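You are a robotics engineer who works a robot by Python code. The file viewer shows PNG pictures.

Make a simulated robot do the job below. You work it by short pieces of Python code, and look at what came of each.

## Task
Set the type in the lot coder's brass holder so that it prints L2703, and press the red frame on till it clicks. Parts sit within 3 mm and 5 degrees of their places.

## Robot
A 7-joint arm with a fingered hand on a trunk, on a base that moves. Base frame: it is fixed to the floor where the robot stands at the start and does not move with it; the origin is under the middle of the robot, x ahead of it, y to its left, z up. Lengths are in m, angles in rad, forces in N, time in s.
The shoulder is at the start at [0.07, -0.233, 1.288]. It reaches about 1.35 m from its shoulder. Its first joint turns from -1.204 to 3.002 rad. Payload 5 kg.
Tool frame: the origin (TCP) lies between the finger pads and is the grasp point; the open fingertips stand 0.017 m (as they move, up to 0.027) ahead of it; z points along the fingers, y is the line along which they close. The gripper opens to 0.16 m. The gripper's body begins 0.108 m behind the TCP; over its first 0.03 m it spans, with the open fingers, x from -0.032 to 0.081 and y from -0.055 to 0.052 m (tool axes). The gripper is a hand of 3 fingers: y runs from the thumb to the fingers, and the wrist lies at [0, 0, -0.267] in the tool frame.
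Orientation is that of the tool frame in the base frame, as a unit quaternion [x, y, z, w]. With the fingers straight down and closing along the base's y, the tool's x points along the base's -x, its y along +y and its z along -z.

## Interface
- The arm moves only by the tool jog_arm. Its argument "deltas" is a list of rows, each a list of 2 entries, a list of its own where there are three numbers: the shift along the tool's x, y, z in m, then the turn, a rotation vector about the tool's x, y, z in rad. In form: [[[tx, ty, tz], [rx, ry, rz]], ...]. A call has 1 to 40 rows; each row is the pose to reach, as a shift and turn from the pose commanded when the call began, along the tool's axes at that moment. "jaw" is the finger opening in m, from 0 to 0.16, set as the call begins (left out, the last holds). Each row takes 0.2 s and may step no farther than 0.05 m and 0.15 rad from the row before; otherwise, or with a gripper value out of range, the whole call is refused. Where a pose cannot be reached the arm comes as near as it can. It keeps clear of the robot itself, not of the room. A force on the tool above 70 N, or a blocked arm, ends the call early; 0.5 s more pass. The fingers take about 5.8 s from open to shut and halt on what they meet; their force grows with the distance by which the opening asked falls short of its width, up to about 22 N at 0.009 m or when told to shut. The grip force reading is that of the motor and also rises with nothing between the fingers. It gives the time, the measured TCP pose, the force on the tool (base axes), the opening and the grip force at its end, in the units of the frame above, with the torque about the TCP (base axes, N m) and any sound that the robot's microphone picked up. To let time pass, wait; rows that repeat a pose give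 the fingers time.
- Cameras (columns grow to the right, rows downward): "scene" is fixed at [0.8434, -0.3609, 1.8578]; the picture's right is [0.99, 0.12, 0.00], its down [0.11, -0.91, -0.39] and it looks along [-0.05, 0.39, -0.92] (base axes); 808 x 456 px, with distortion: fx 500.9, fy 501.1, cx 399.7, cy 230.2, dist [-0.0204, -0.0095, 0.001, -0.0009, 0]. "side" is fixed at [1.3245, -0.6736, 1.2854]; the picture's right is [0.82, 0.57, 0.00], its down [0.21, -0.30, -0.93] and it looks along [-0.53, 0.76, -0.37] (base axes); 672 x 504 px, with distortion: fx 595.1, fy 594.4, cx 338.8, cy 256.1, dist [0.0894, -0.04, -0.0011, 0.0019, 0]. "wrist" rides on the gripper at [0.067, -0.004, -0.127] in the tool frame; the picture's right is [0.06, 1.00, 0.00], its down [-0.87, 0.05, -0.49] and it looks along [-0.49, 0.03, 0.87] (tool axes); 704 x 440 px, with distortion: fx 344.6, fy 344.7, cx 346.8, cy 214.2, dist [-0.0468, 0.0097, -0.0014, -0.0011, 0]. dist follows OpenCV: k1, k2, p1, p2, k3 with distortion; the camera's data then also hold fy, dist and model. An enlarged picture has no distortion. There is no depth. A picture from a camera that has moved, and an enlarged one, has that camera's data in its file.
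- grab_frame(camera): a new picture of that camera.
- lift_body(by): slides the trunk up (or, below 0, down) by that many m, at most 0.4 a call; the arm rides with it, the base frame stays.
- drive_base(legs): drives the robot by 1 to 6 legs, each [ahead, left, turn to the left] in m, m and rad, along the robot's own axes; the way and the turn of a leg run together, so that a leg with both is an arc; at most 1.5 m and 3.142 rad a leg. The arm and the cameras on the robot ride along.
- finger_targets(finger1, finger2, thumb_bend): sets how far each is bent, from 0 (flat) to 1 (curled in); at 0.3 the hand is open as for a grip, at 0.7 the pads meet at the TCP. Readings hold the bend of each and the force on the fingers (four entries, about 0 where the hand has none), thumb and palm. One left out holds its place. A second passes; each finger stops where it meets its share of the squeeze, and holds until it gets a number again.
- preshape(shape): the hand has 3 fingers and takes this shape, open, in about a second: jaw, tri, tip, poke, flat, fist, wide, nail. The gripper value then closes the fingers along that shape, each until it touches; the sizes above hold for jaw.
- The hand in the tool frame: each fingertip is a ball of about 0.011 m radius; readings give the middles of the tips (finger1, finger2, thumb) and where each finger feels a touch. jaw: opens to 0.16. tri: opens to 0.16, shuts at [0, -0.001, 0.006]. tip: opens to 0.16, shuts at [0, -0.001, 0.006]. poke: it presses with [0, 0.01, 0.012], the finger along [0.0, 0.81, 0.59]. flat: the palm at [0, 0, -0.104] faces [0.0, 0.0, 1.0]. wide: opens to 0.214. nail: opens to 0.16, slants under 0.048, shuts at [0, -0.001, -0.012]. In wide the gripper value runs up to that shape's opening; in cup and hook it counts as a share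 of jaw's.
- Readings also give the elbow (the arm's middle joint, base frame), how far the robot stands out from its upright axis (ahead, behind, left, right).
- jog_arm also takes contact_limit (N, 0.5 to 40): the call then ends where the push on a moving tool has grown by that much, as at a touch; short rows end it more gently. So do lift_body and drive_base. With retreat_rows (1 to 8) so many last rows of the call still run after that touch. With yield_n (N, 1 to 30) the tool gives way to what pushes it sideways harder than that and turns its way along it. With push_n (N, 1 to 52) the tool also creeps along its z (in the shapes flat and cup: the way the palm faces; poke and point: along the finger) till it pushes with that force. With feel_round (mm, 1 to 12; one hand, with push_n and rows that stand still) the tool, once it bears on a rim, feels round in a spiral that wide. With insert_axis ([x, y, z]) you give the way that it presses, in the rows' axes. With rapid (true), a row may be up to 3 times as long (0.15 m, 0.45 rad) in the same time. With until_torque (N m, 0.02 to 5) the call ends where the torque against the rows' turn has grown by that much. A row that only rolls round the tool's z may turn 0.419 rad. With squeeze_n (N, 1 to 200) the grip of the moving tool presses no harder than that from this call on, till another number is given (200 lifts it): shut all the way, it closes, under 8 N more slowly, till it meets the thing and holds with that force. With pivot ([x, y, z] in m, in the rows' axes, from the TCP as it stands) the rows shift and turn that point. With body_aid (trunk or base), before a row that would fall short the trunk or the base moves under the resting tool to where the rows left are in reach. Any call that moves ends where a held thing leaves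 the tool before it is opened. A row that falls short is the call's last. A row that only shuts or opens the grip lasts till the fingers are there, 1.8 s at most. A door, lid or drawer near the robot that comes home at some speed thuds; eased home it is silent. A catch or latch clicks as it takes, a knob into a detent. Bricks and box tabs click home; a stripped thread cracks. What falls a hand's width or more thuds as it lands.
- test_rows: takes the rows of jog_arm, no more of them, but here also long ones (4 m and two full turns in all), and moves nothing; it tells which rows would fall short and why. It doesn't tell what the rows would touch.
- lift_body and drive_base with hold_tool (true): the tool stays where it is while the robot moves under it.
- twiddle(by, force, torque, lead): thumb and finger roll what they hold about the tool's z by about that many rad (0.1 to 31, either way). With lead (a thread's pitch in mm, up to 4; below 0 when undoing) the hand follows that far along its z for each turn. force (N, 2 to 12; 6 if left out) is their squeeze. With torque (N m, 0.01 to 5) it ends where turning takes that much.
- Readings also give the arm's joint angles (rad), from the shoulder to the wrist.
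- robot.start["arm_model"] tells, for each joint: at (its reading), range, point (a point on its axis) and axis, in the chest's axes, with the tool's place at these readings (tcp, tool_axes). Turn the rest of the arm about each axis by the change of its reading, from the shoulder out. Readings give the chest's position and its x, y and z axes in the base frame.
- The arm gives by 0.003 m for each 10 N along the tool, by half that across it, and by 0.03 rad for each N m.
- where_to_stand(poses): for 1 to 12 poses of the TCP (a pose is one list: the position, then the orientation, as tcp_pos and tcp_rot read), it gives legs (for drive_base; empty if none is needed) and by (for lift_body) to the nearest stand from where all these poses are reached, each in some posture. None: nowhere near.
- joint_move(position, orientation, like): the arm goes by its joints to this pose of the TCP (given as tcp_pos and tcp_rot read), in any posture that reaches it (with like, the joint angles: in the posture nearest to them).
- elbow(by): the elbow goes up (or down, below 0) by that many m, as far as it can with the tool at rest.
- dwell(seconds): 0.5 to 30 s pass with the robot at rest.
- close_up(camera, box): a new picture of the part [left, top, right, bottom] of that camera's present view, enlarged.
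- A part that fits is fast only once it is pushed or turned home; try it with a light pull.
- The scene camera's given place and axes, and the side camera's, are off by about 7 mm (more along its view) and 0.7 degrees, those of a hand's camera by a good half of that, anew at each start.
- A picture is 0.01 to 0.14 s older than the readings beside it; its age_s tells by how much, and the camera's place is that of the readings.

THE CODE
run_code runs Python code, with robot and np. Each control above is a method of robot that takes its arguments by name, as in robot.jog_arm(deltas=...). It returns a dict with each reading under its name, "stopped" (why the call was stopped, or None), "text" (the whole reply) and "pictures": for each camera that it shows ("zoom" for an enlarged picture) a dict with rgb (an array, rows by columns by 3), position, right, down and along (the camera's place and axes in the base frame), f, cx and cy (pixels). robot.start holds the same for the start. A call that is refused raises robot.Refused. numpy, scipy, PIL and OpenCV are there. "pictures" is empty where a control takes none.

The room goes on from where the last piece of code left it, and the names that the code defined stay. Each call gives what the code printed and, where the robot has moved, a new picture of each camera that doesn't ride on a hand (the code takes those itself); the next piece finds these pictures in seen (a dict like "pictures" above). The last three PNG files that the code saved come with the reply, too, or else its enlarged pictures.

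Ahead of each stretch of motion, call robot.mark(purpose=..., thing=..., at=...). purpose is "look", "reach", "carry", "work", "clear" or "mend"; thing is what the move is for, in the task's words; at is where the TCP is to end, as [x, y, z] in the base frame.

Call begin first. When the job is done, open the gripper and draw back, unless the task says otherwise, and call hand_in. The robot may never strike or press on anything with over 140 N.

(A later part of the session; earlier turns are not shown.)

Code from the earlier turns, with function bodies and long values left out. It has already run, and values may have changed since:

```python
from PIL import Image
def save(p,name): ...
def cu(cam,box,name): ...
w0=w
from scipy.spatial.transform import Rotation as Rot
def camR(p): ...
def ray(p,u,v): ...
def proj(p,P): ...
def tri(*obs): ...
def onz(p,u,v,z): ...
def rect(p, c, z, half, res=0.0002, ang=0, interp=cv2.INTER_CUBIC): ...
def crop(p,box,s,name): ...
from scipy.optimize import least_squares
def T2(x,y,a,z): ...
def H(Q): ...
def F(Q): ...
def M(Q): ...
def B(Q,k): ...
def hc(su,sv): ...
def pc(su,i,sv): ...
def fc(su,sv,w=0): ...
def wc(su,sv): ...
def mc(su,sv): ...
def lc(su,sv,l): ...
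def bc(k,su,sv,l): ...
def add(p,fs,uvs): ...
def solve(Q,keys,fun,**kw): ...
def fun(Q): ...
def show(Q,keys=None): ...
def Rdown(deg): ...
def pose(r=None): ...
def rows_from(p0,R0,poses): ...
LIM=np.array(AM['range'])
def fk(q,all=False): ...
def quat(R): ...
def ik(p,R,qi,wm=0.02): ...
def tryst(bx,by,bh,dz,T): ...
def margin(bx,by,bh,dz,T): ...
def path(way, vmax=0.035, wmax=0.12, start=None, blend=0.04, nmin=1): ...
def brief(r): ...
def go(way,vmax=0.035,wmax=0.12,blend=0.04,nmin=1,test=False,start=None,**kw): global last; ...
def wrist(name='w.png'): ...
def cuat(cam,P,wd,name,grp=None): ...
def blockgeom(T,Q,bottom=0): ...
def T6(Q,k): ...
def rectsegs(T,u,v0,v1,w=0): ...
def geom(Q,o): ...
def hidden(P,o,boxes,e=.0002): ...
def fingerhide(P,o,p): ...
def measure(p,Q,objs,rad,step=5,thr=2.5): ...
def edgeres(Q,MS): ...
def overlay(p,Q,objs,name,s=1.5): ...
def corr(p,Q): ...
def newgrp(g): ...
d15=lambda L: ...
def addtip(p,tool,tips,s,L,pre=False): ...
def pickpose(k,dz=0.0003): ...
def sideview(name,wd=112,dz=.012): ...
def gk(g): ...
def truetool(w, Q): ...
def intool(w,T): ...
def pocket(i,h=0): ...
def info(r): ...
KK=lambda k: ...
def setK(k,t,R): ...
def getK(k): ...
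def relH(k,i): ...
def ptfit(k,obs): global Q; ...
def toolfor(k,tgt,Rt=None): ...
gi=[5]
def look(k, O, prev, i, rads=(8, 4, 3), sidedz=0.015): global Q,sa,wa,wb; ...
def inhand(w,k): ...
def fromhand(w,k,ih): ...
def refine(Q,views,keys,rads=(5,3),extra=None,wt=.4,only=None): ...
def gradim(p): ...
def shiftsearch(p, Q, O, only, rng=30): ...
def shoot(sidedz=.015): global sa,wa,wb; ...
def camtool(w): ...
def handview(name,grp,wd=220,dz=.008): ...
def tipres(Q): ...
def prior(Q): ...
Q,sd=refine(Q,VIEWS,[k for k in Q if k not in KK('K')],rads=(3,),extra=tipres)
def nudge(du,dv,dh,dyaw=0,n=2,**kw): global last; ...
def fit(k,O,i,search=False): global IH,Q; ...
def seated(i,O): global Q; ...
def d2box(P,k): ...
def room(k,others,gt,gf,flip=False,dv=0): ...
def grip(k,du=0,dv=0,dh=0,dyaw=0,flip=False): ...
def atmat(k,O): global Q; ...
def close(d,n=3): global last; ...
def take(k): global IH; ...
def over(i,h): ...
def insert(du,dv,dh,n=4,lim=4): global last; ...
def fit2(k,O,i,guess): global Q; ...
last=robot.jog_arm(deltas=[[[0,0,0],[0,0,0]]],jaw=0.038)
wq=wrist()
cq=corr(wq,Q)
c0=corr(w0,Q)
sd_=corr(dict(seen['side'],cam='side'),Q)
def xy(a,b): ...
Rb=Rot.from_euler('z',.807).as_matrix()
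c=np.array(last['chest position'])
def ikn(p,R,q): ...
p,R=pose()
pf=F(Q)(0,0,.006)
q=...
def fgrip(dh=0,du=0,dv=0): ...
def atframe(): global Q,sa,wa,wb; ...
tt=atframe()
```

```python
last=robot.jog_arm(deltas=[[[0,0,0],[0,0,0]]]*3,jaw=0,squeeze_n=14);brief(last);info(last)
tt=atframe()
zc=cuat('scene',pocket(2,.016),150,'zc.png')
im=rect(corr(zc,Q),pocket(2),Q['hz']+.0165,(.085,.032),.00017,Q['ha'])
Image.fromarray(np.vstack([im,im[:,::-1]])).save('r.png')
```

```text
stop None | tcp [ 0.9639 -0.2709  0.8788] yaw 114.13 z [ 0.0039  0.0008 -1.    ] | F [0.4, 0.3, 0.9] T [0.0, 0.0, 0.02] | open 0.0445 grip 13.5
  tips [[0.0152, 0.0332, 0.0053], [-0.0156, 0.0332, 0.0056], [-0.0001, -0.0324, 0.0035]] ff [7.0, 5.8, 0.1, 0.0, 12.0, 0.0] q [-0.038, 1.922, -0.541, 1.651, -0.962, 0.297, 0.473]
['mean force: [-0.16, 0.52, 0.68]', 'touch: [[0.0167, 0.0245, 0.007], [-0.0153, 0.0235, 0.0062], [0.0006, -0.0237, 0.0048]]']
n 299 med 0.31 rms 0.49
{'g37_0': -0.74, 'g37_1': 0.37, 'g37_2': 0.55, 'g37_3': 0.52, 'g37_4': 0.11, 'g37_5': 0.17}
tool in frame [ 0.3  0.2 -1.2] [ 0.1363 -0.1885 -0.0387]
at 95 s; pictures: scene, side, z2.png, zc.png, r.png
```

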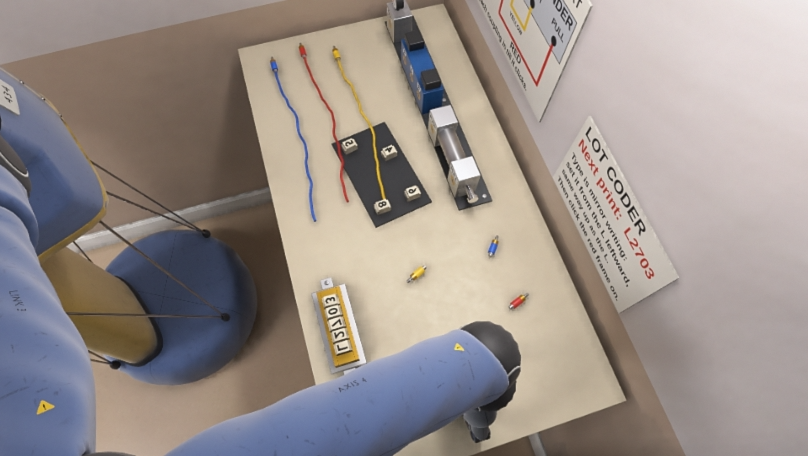

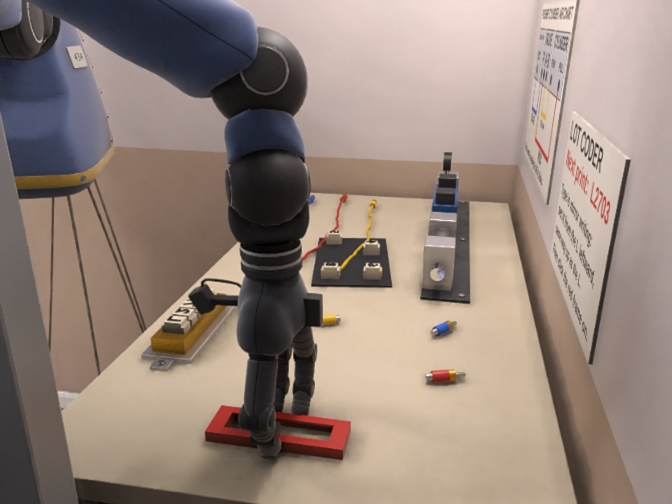

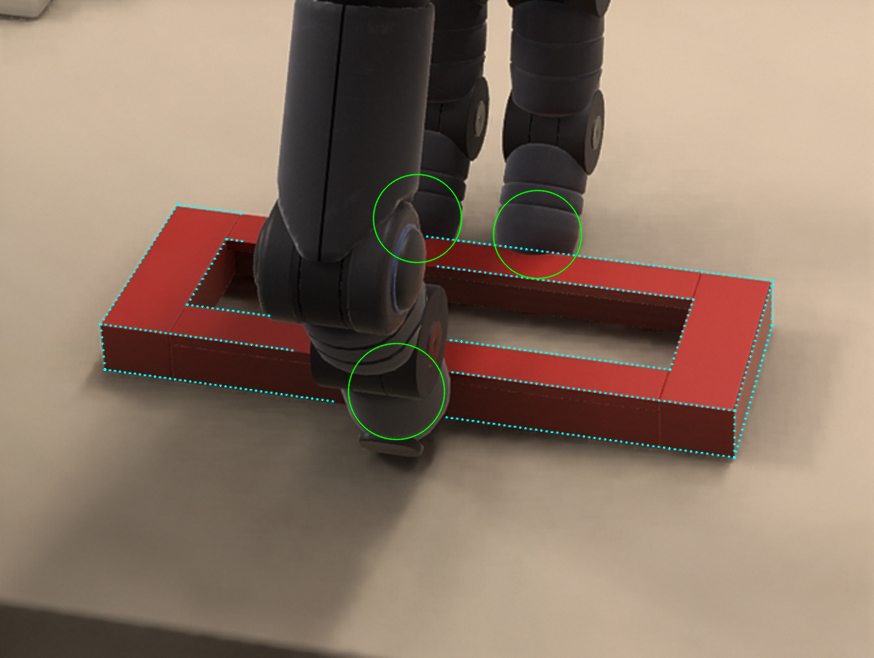

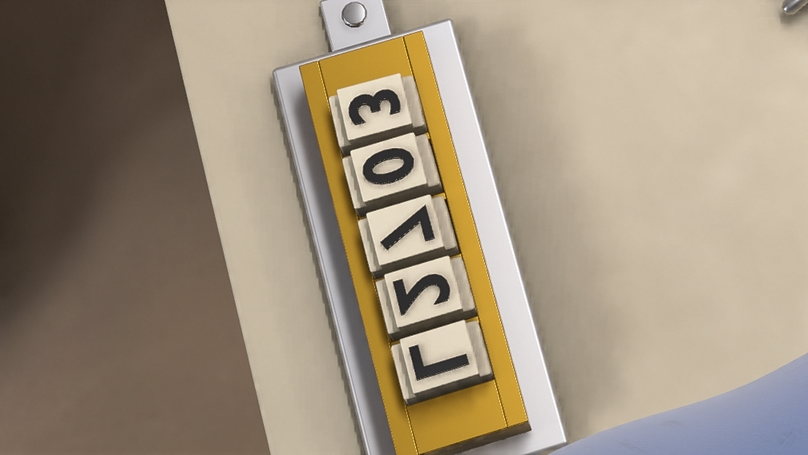

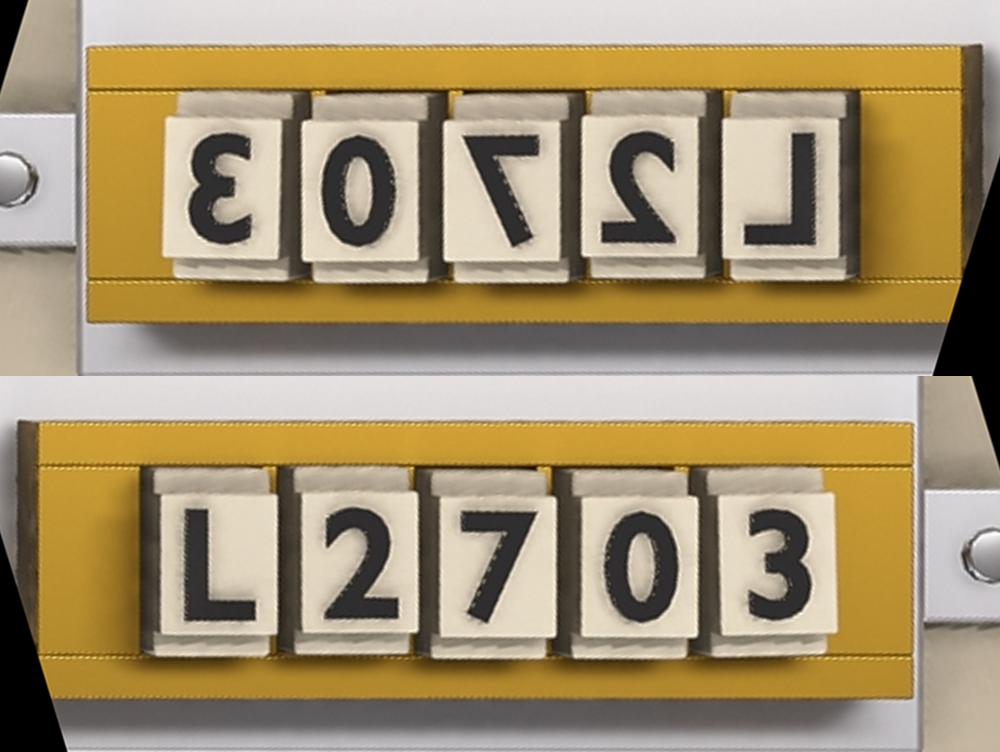

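```python
setK('G',F(Q)(0,0,0),Rot.from_euler('z',Q['fa']).as_matrix());IH=inhand(wb,'G');print(IH[0])
robot.mark(purpose='carry',thing='red frame',at=over(2,.013)[0].tolist())
go([(tt[0]+[0,0,.085],tt[1]),over(2,.07),over(2,.038)],vmax=.025,wmax=.11,blend=.02,start=tt);info(last)
def shootf():
    global wa,wb,sa
    gi[0]+=1;g=f'g{gi[0]}';newgrp(g);wb=handview('z3.png',g,560,.03);wa=handview('z1.png',g,300,.07);sa=sideview('z2.png',130,.025)
O=['H','L','J1','J2','J3','J4','G']
for i in range(1,5):setK(f'J{i}',pocket(i,-Q['pd']),Rot.from_euler('z',Q['ha']).as_matrix())
Q,_=refine(Q,[(zc,O[:-1])],[f'J{i}{c}' for i in range(1,5) for c in 'xya'],rads=(3,3))
for i in range(1,5):relH(f'J{i}',i)
def fitf(guess=None,rads=(5,3,3)):
    global Q
    g=wb['grp'];newgrp(g);fromhand(wb,'G',IH)
    if guess is not None:
        d=pocket(2)+Rot.from_euler('z',Q['ha']).apply(guess)/1000-getK('G')[0]
        for j in range(3):Q[f'{g}_{j}']+=d[j]
        fromhand(wb,'G',IH)
    Q,_=refine(Q,[(wb,O)],gk(g),rads=(4,3),only=O[:-1]);fromhand(wb,'G',IH);print('rigid',end=' ');relH('G',2)
    Q,_=refine(Q,[(wb,O),(wa,O),(sa,O)],gk(g)+KK('G'),rads=rads);relH('G',2);show(Q,gk(g))
    ih=inhand(wb,'G');print('in hand',(ih[0]*1000).round(2),'turned since',np.degrees(Rot.from_matrix(ih[1]@IH[1].T).as_rotvec()).round(2))
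    overlay(wb,Q,O,'z3.png',1.4);overlay(wa,Q,O,'z1.png',1.2);overlay(sa,Q,O,'z2.png',1.4)
shootf();fitf()
```

```text
[0.0002 0.0003 0.0045]
stop None | tcp [ 0.7062 -0.1651  0.9322] yaw 204.08 z [-0.0044  0.0005 -1.    ] | F [-0.6, 0.3, -0.7] T [0.0, -0.03, -0.04] | open 0.0444 grip 14.0
  tips [[0.0148, 0.032, 0.0064], [-0.0156, 0.0332, 0.0056], [-0.0001, -0.0324, 0.0035]] ff [6.1, 5.8, 0.1, 0.0, 11.9, 0.0] q [0.077, 2.19, -0.663, 2.33, -0.766, 0.117, -0.614]
['touch: [[0.0154, 0.0238, 0.006], [-0.0149, 0.0243, 0.0065], [0.0011, -0.0241, 0.0046]]']
n 591 med 0.31 rms 0.6
J1 in pocket 1 u,v,h mm [ 0.32  0.17 -6.4 ] yaw,pitch,roll [-0.23  0.    0.  ]
J2 in pocket 2 u,v,h mm [-0.4  -0.07 -6.4 ] yaw,pitch,roll [0.18 0.   0.  ]
J3 in pocket 3 u,v,h mm [-0.43  0.3  -6.4 ] yaw,pitch,roll [0.15 0.   0.  ]
J4 in pocket 4 u,v,h mm [ 0.04  0.05 -6.4 ] yaw,pitch,roll [-1.47  0.    0.  ]
n 213 med 0.33 rms 0.65
rigid G in pocket 2 u,v,h mm [ 0.29 -1.04 38.68] yaw,pitch,roll [-0.22  0.3  -0.23]
n 1648 med 0.36 rms 0.76
G in pocket 2 u,v,h mm [ 0.54 -0.81 37.98] yaw,pitch,roll [0.05 0.55 0.69]
{'g38_0': 0.2, 'g38_1': 0.79, 'g38_2': -0.14, 'g38_3': 0.1, 'g38_4': 0.34, 'g38_5': 0.53}
in hand [0.01 0.27 5.2 ] turned since [-0.23 -0.93 -0.19]
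at 99 s; pictures: scene, side, z3.png, z1.png, z2.png
```

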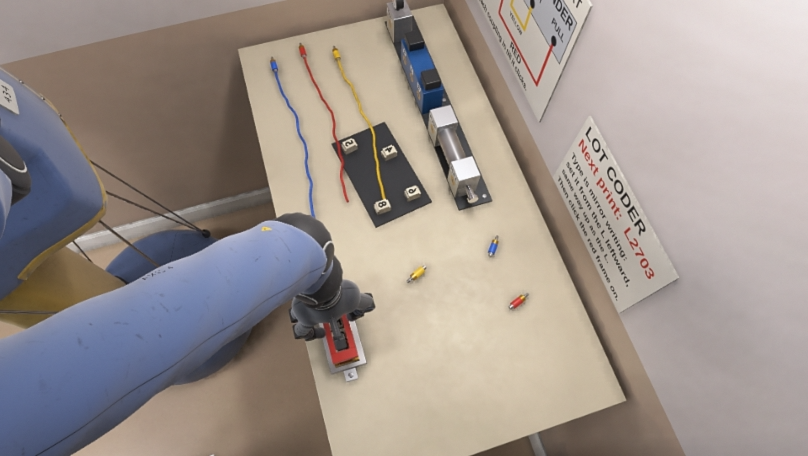

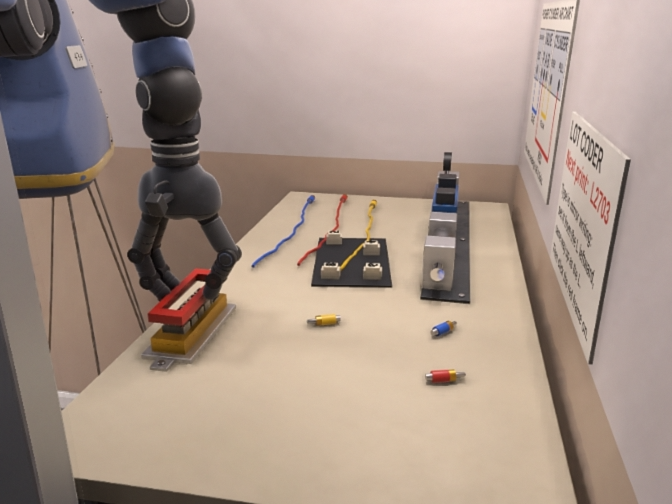

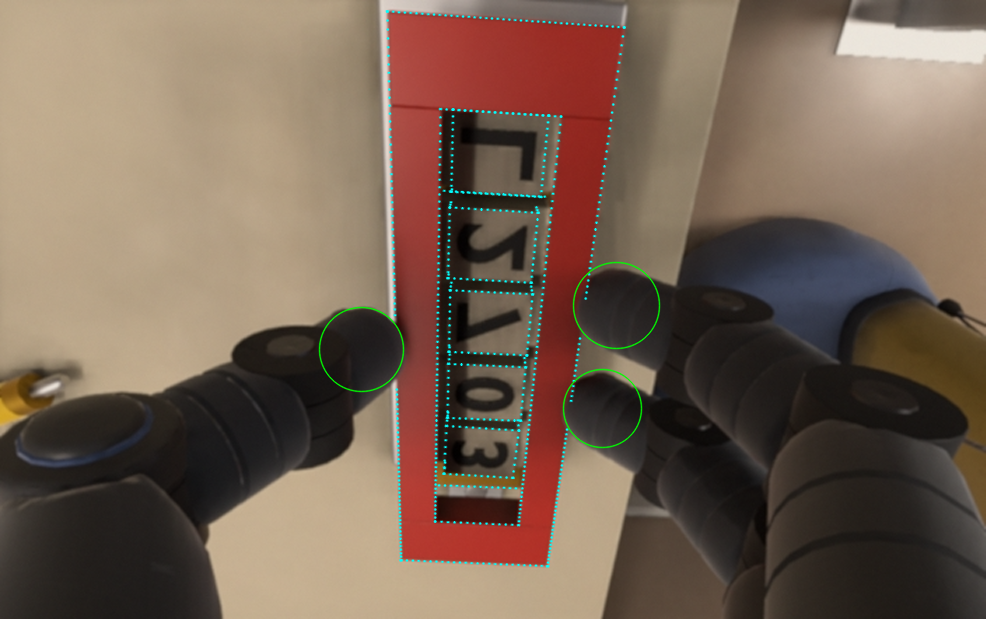

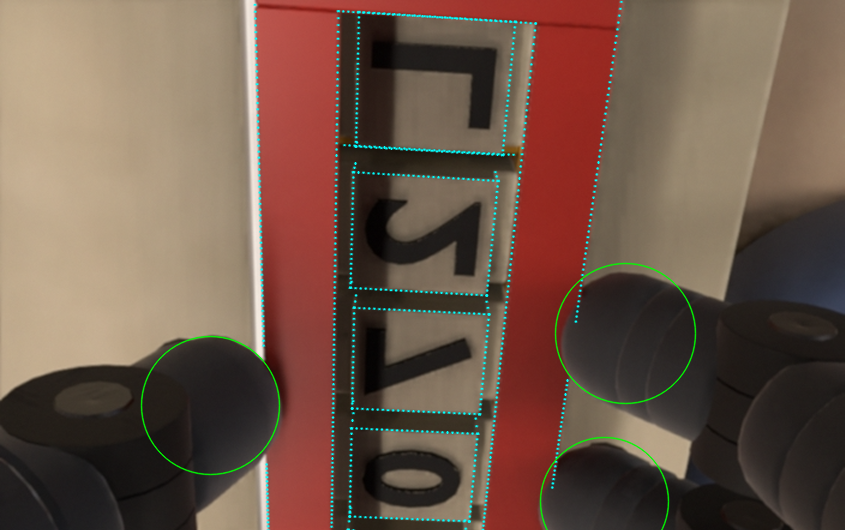

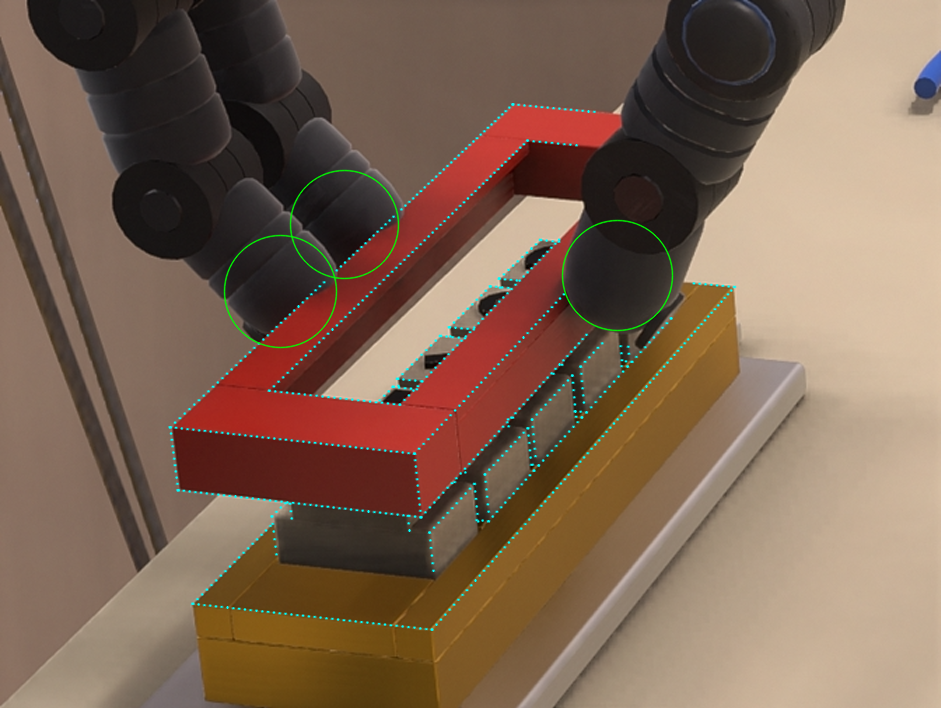

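```python
IH=inhand(wb,'G');tt=truetool(wb,Q)
go([over(2,.0312)],vmax=.004,start=tt)
shootf();fitf([0,0,31.2],(4,3))
```

```text
stop None | tcp [ 0.7053 -0.1635  0.9245] yaw 204.08 z [ 0.0128 -0.0059 -0.9999] | F [0.0, 0.5, -1.4] T [0.01, 0.01, -0.04] | open 0.0444 grip 14.3
  tips [[0.0148, 0.032, 0.0064], [-0.0156, 0.0332, 0.0056], [-0.0001, -0.0324, 0.0035]] ff [6.2, 5.8, 0.0, 0.1, 11.9, 0.1] q [0.066, 2.178, -0.66, 2.339, -0.768, 0.079, -0.607]
n 221 med 0.29 rms 0.47
rigid G in pocket 2 u,v,h mm [-0.19  0.07 29.5 ] yaw,pitch,roll [-0.01 -0.24  0.12]
n 1627 med 0.32 rms 0.71
G in pocket 2 u,v,h mm [-0.24 -0.03 29.83] yaw,pitch,roll [ 0.02 -0.21  0.03]
{'g39_0': 0.52, 'g39_1': 0.23, 'g39_2': 0.67, 'g39_3': 0.76, 'g39_4': -0.06, 'g39_5': 0.52}
in hand [0.04 0.33 4.99] turned since [-0.03  0.11  0.01]
at 101 s; pictures: scene, side, z3.png, z1.png, z2.png
```

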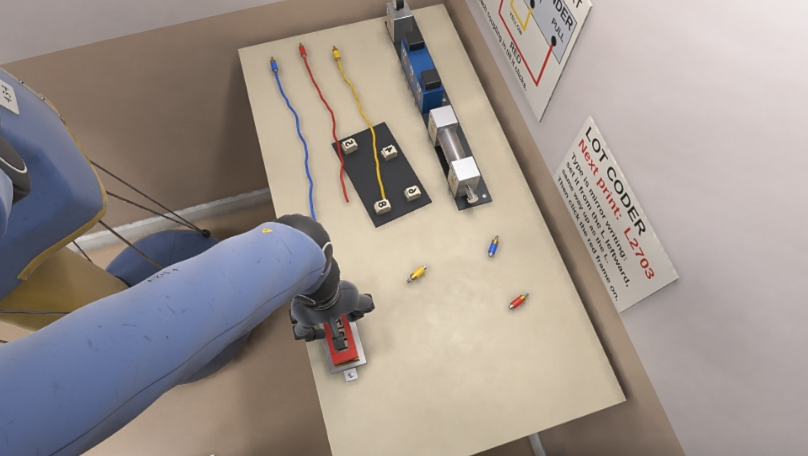

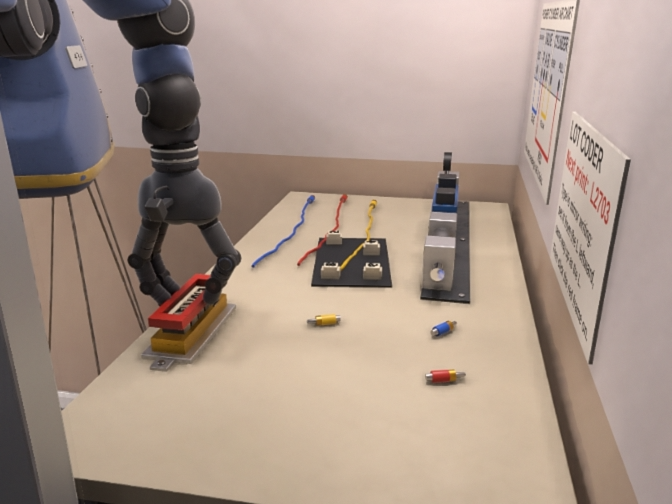

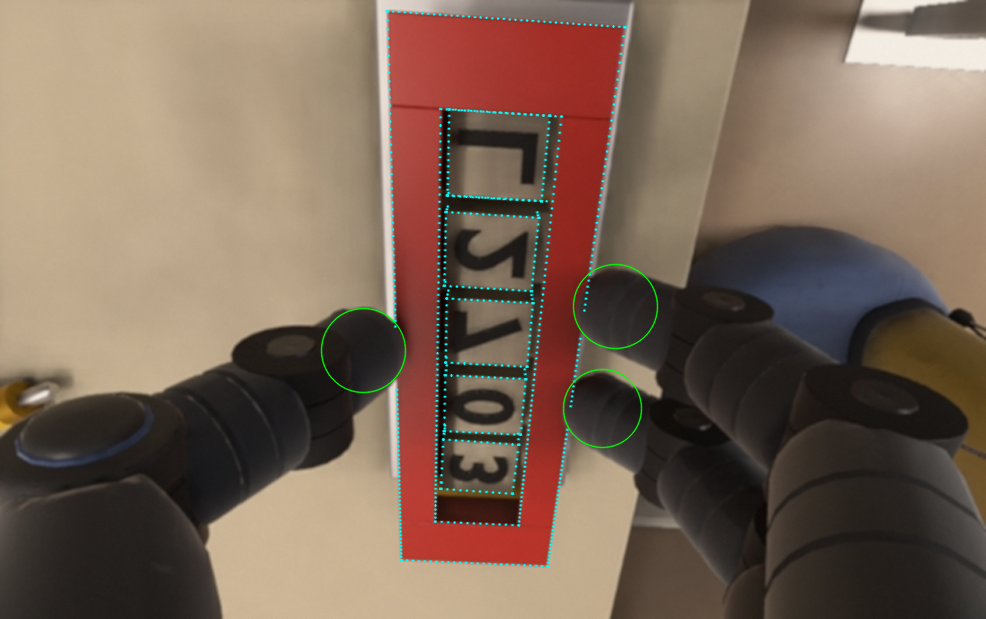

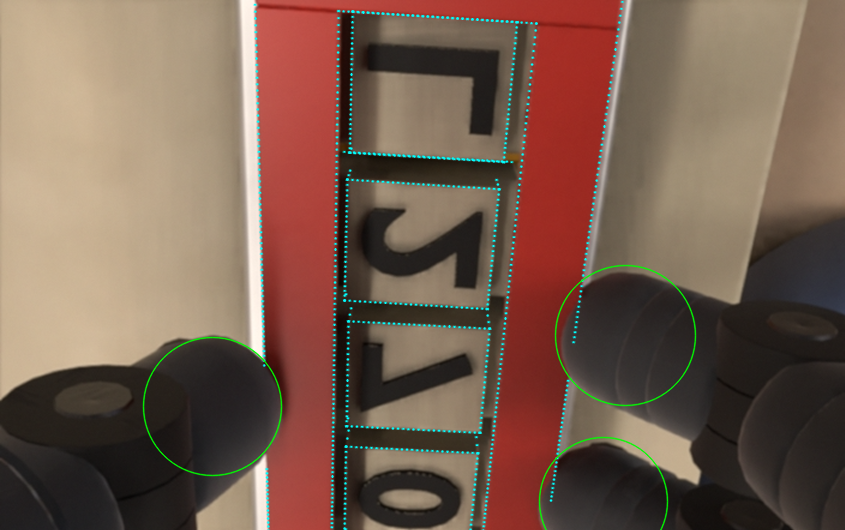

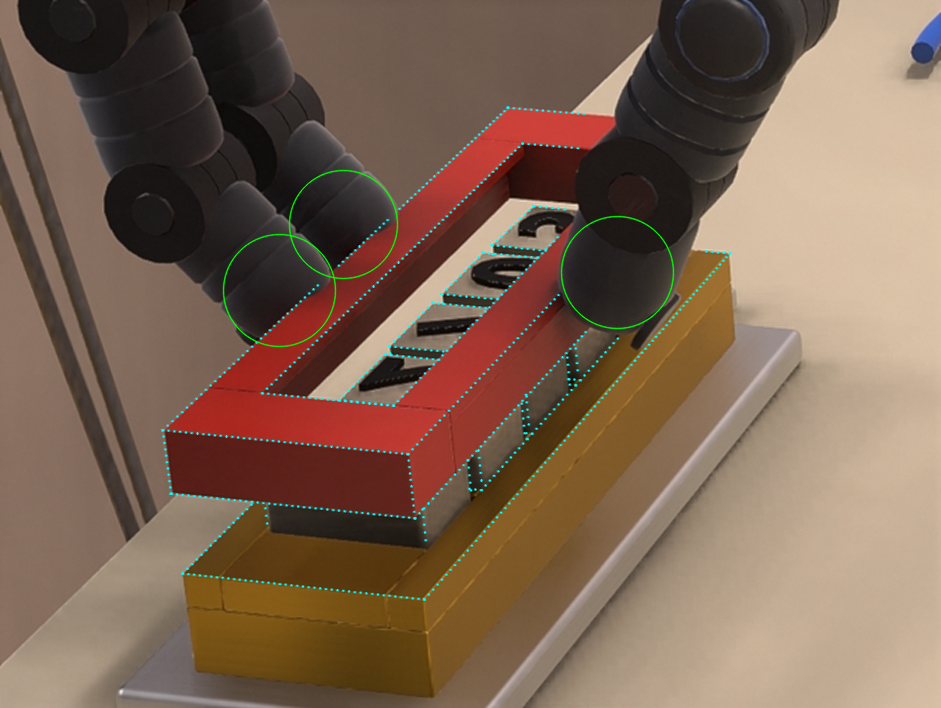

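```python
insert(.1,0,-17.5,n=9,lim=4)
p,R=pose();shootf();fitf([0,0,(p[2]-.005-Q['hz'])*1000],(4,3))
```

```text
stop None | tcp [ 0.7051 -0.1638  0.909 ] yaw 204.08 z [ 0.0128 -0.0059 -0.9999] | F [-0.4, 0.3, 1.5] T [-0.03, 0.05, 0.02] | open 0.0444 grip 13.9
  tips [[0.0148, 0.032, 0.0064], [-0.0156, 0.0332, 0.0056], [-0.0001, -0.0324, 0.0035]] ff [6.4, 6.4, 0.1, 0.0, 12.6, 0.1] q [0.047, 2.149, -0.661, 2.33, -0.768, 0.049, -0.611]
['touch: [[0.015, 0.024, 0.0061], [-0.0144, 0.024, 0.0063], [-0.0004, -0.0234, 0.0049]]']
n 224 med 0.32 rms 0.48
rigid G in pocket 2 u,v,h mm [-0.14  0.38 13.36] yaw,pitch,roll [ 0.03 -0.26  0.09]
n 1590 med 0.33 rms 0.94
G in pocket 2 u,v,h mm [-0.07  0.23 14.45] yaw,pitch,roll [-0.    0.02  0.02]
{'g40_0': 1.0, 'g40_1': 0.21, 'g40_2': -0.69, 'g40_3': 0.46, 'g40_4': -0.75, 'g40_5': 0.74}
in hand [0.12 0.22 4.17] turned since [-0.29  0.1   0.07]
at 103 s; pictures: scene, side, z3.png, z1.png, z2.png
```

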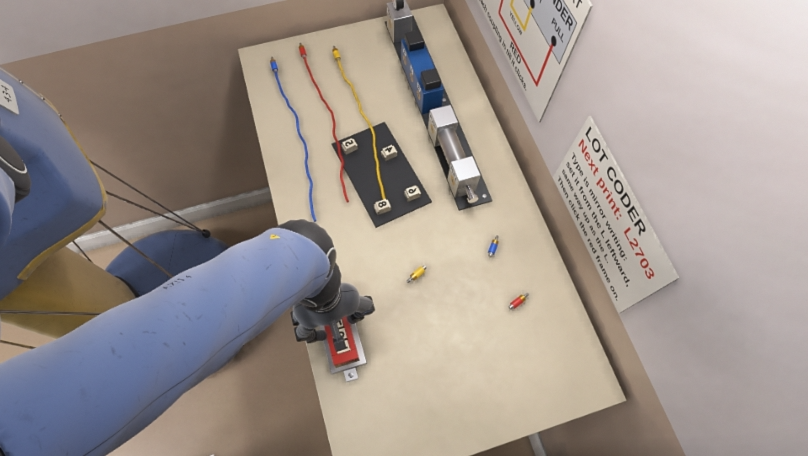

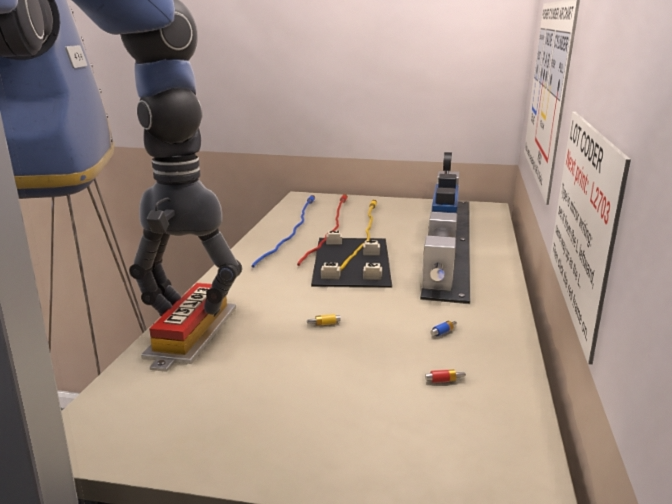

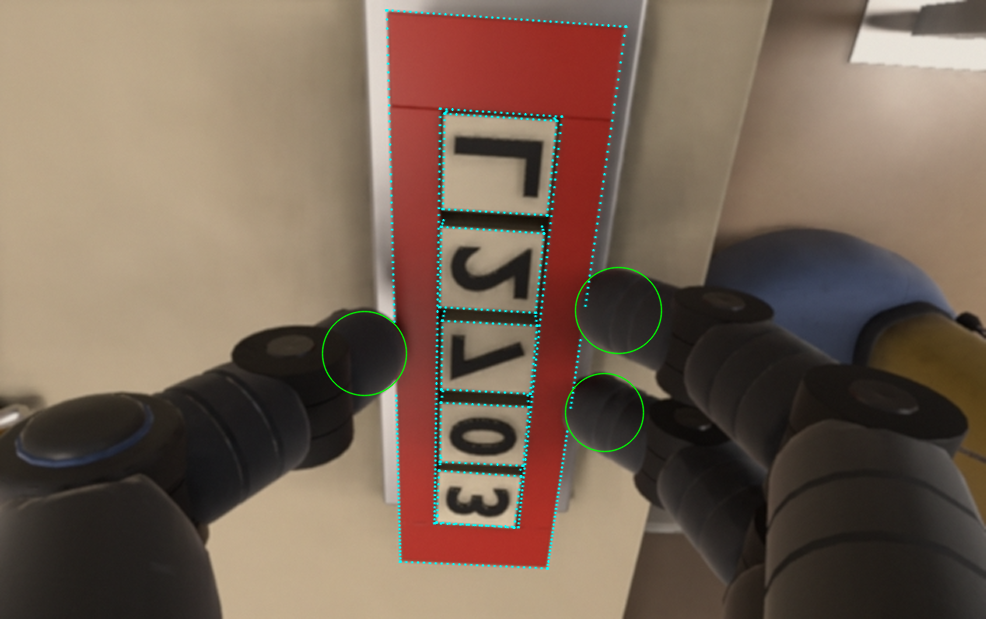

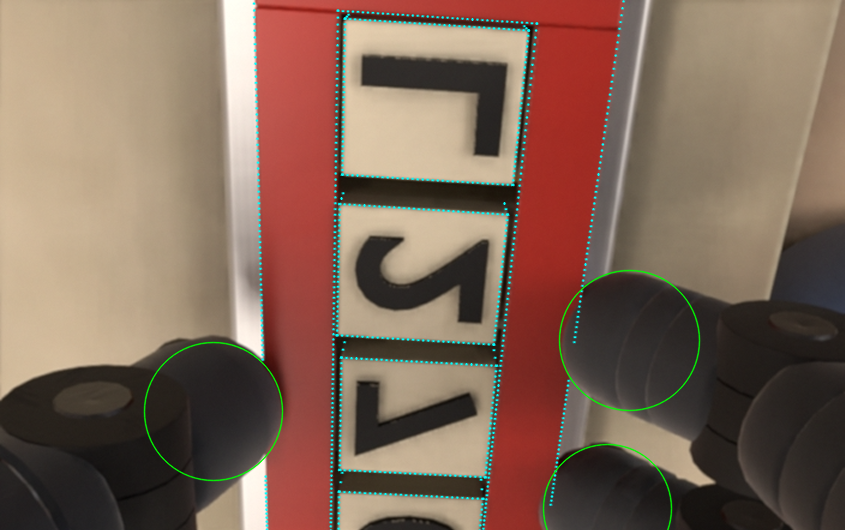

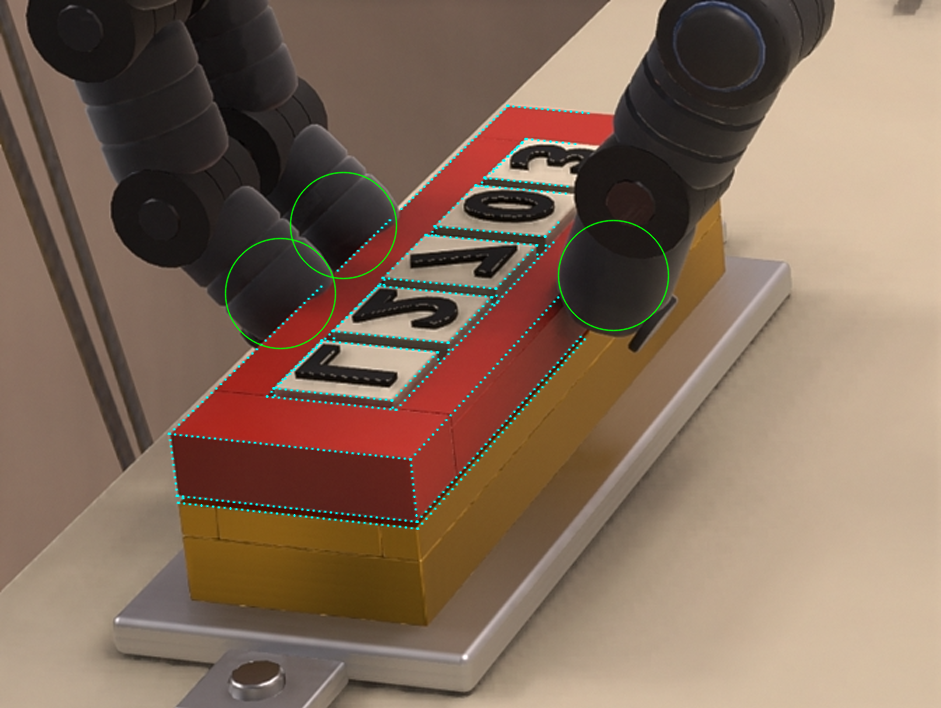

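```python
robot.mark(purpose='work',thing='red frame',at=(pose()[0]-[0,0,.003]).tolist())
p,R=pose()
rows=[[(R.T@np.array([0,0,-d/1000])).tolist(),[0,0,0]] for d in(.3,.8,1.6,2.5,3.5,4.5,5.5,6.5)]
last=robot.jog_arm(deltas=rows,jaw=0,squeeze_n=22,contact_limit=20);brief(last);info(last)
p,R=pose();shootf();fitf([0,0,(p[2]-.005-Q['hz'])*1000],(6,4,3))
```

```text
stop None | tcp [ 0.7059 -0.1626  0.9053] yaw 204.08 z [ 0.0117 -0.0076 -0.9999] | F [-0.1, -2.3, 13.8] T [-0.03, 0.09, 0.01] | open 0.0444 grip 22.1
  tips [[0.0148, 0.032, 0.0064], [-0.015, 0.0317, 0.005], [0.0005, -0.0321, 0.0043]] ff [11.9, 11.5, 0.0, 0.0, 23.1, 0.0] q [0.042, 2.143, -0.658, 2.327, -0.771, 0.047, -0.613]
['touch: [[0.0149, 0.0242, 0.006], [-0.0142, 0.0235, 0.0057], [0.0001, -0.0237, 0.0044]]', 'heard: snap']
n 228 med 0.31 rms 0.45
rigid G in pocket 2 u,v,h mm [ 0.04  0.3  10.75] yaw,pitch,roll [ 0.01 -0.15  0.06]
n 1613 med 0.32 rms 0.72
G in pocket 2 u,v,h mm [-0.01 -0.08 13.46] yaw,pitch,roll [ 0.01 -0.21  0.02]
{'g41_0': -0.47, 'g41_1': -0.62, 'g41_2': 0.02, 'g41_3': 0.63, 'g41_4': 0.98, 'g41_5': 0.99}
in hand [0.33 0.32 2.68] turned since [0.06 0.09 0.03]
at 105 s; pictures: scene, side, z3.png, z1.png, z2.png
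```

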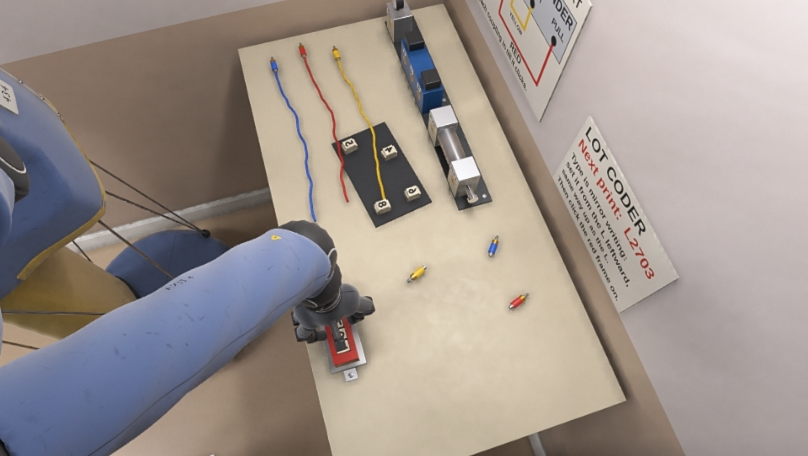

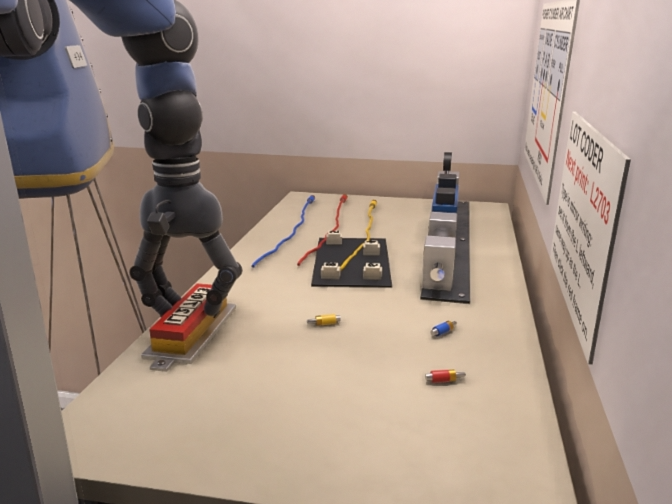

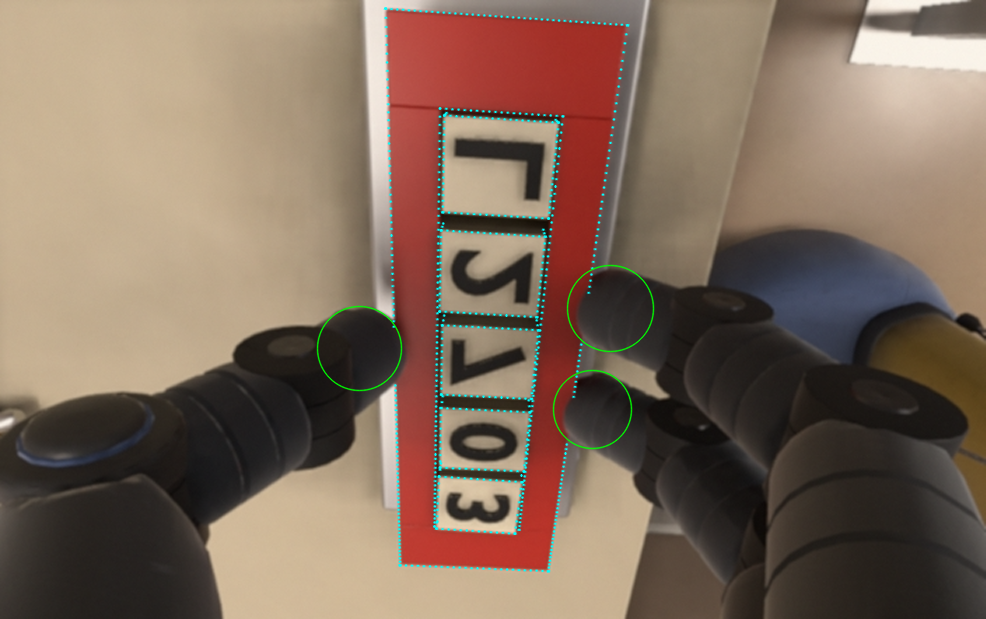

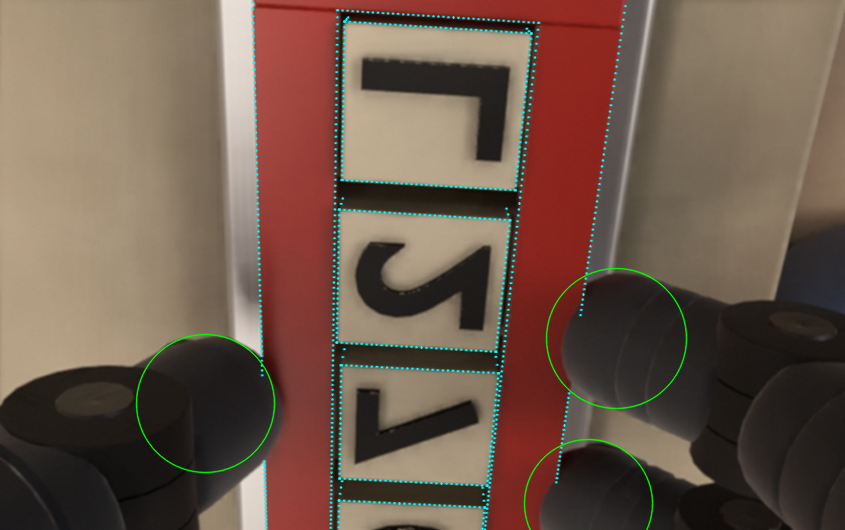

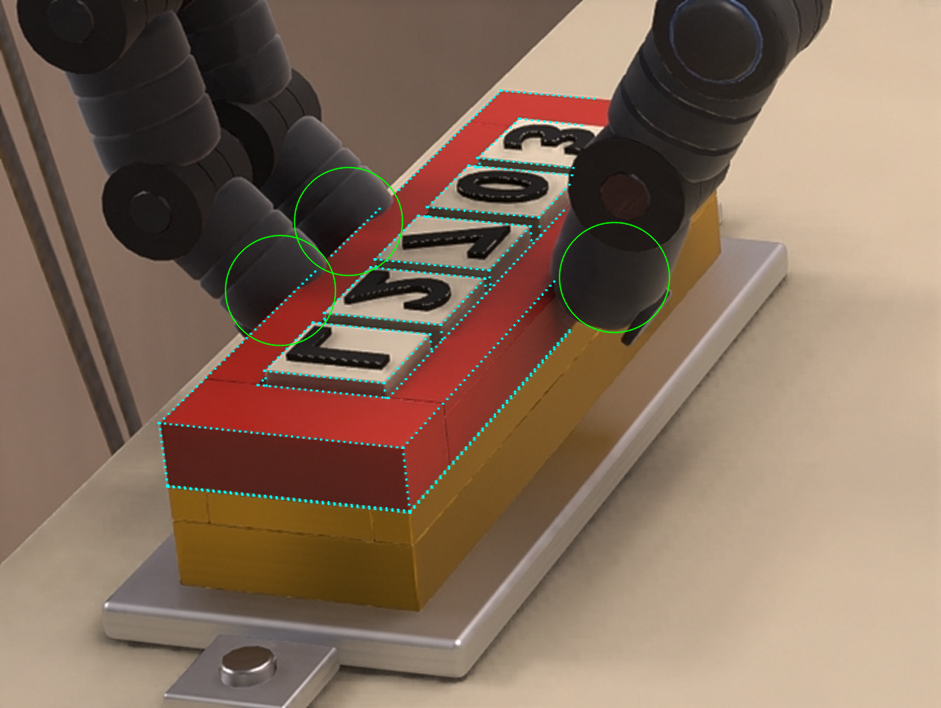

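```python
p,R=pose();up=lambda d:[(R.T@np.array([0,0,d/1000])).tolist(),[0,0,0]]
last=robot.jog_arm(deltas=[up(2),up(4),up(5.8),up(5.8)]);brief(last);info(last)
fz=last.get('mean force',last['wrist_force'])[2]
if fz>-2.5:
    d=min(2.5,(fz+4)/2.7);last=robot.jog_arm(deltas=[up(d),up(d)]);brief(last);info(last)
IH=inhand(wb,'G');shootf();fitf([0,0,14.3],(6,4,3))
```

```text
stop None | tcp [ 0.7059 -0.1652  0.9072] yaw 204.08 z [ 0.0112 -0.0049 -0.9999] | F [-0.1, 0.9, 1.4] T [0.01, 0.03, 0.01] | open 0.0444 grip 22.2
  tips [[0.0148, 0.032, 0.0064], [-0.015, 0.0317, 0.005], [0.0005, -0.0321, 0.0043]] ff [11.8, 10.8, 0.1, 0.1, 21.3, 0.1] q [0.047, 2.147, -0.661, 2.328, -0.77, 0.051, -0.613]
['touch: [[0.0151, 0.0243, 0.0063], [-0.015, 0.0237, 0.0055], [0.0, -0.0242, 0.0049]]']
stop None | tcp [ 0.7052 -0.1647  0.9068] yaw 204.08 z [ 0.0128 -0.0059 -0.9999] | F [-1.9, -0.1, -3.7] T [0.01, -0.01, 0.01] | open 0.0441 grip 22.0
  tips [[0.0148, 0.032, 0.0064], [-0.015, 0.0317, 0.005], [0.0005, -0.0321, 0.0043]] ff [10.8, 10.0, 0.1, 0.0, 19.0, 0.0] q [0.049, 2.149, -0.663, 2.33, -0.768, 0.051, -0.613]
['touch: [[0.0157, 0.0241, 0.0058], [-0.0152, 0.025, 0.0064], [-0.0004, -0.0236, 0.0065]]']
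n 224 med 0.3 rms 0.42
rigid G in pocket 2 u,v,h mm [ 0.03 -0.33 15.3 ] yaw,pitch,roll [ 0.   -0.38  0.1 ]
n 1577 med 0.31 rms 0.71
G in pocket 2 u,v,h mm [-0.03 -0.08 13.44] yaw,pitch,roll [ 0.03 -0.14  0.02]
{'g42_0': -0.51, 'g42_1': -0.42, 'g42_2': -0.16, 'g42_3': 0.32, 'g42_4': 0.87, 'g42_5': 0.37}
in hand [-0.03  0.4   4.73] turned since [-0.23  0.12 -0.01]
at 106 s; pictures: scene, side, z3.png, z1.png, z2.png
```

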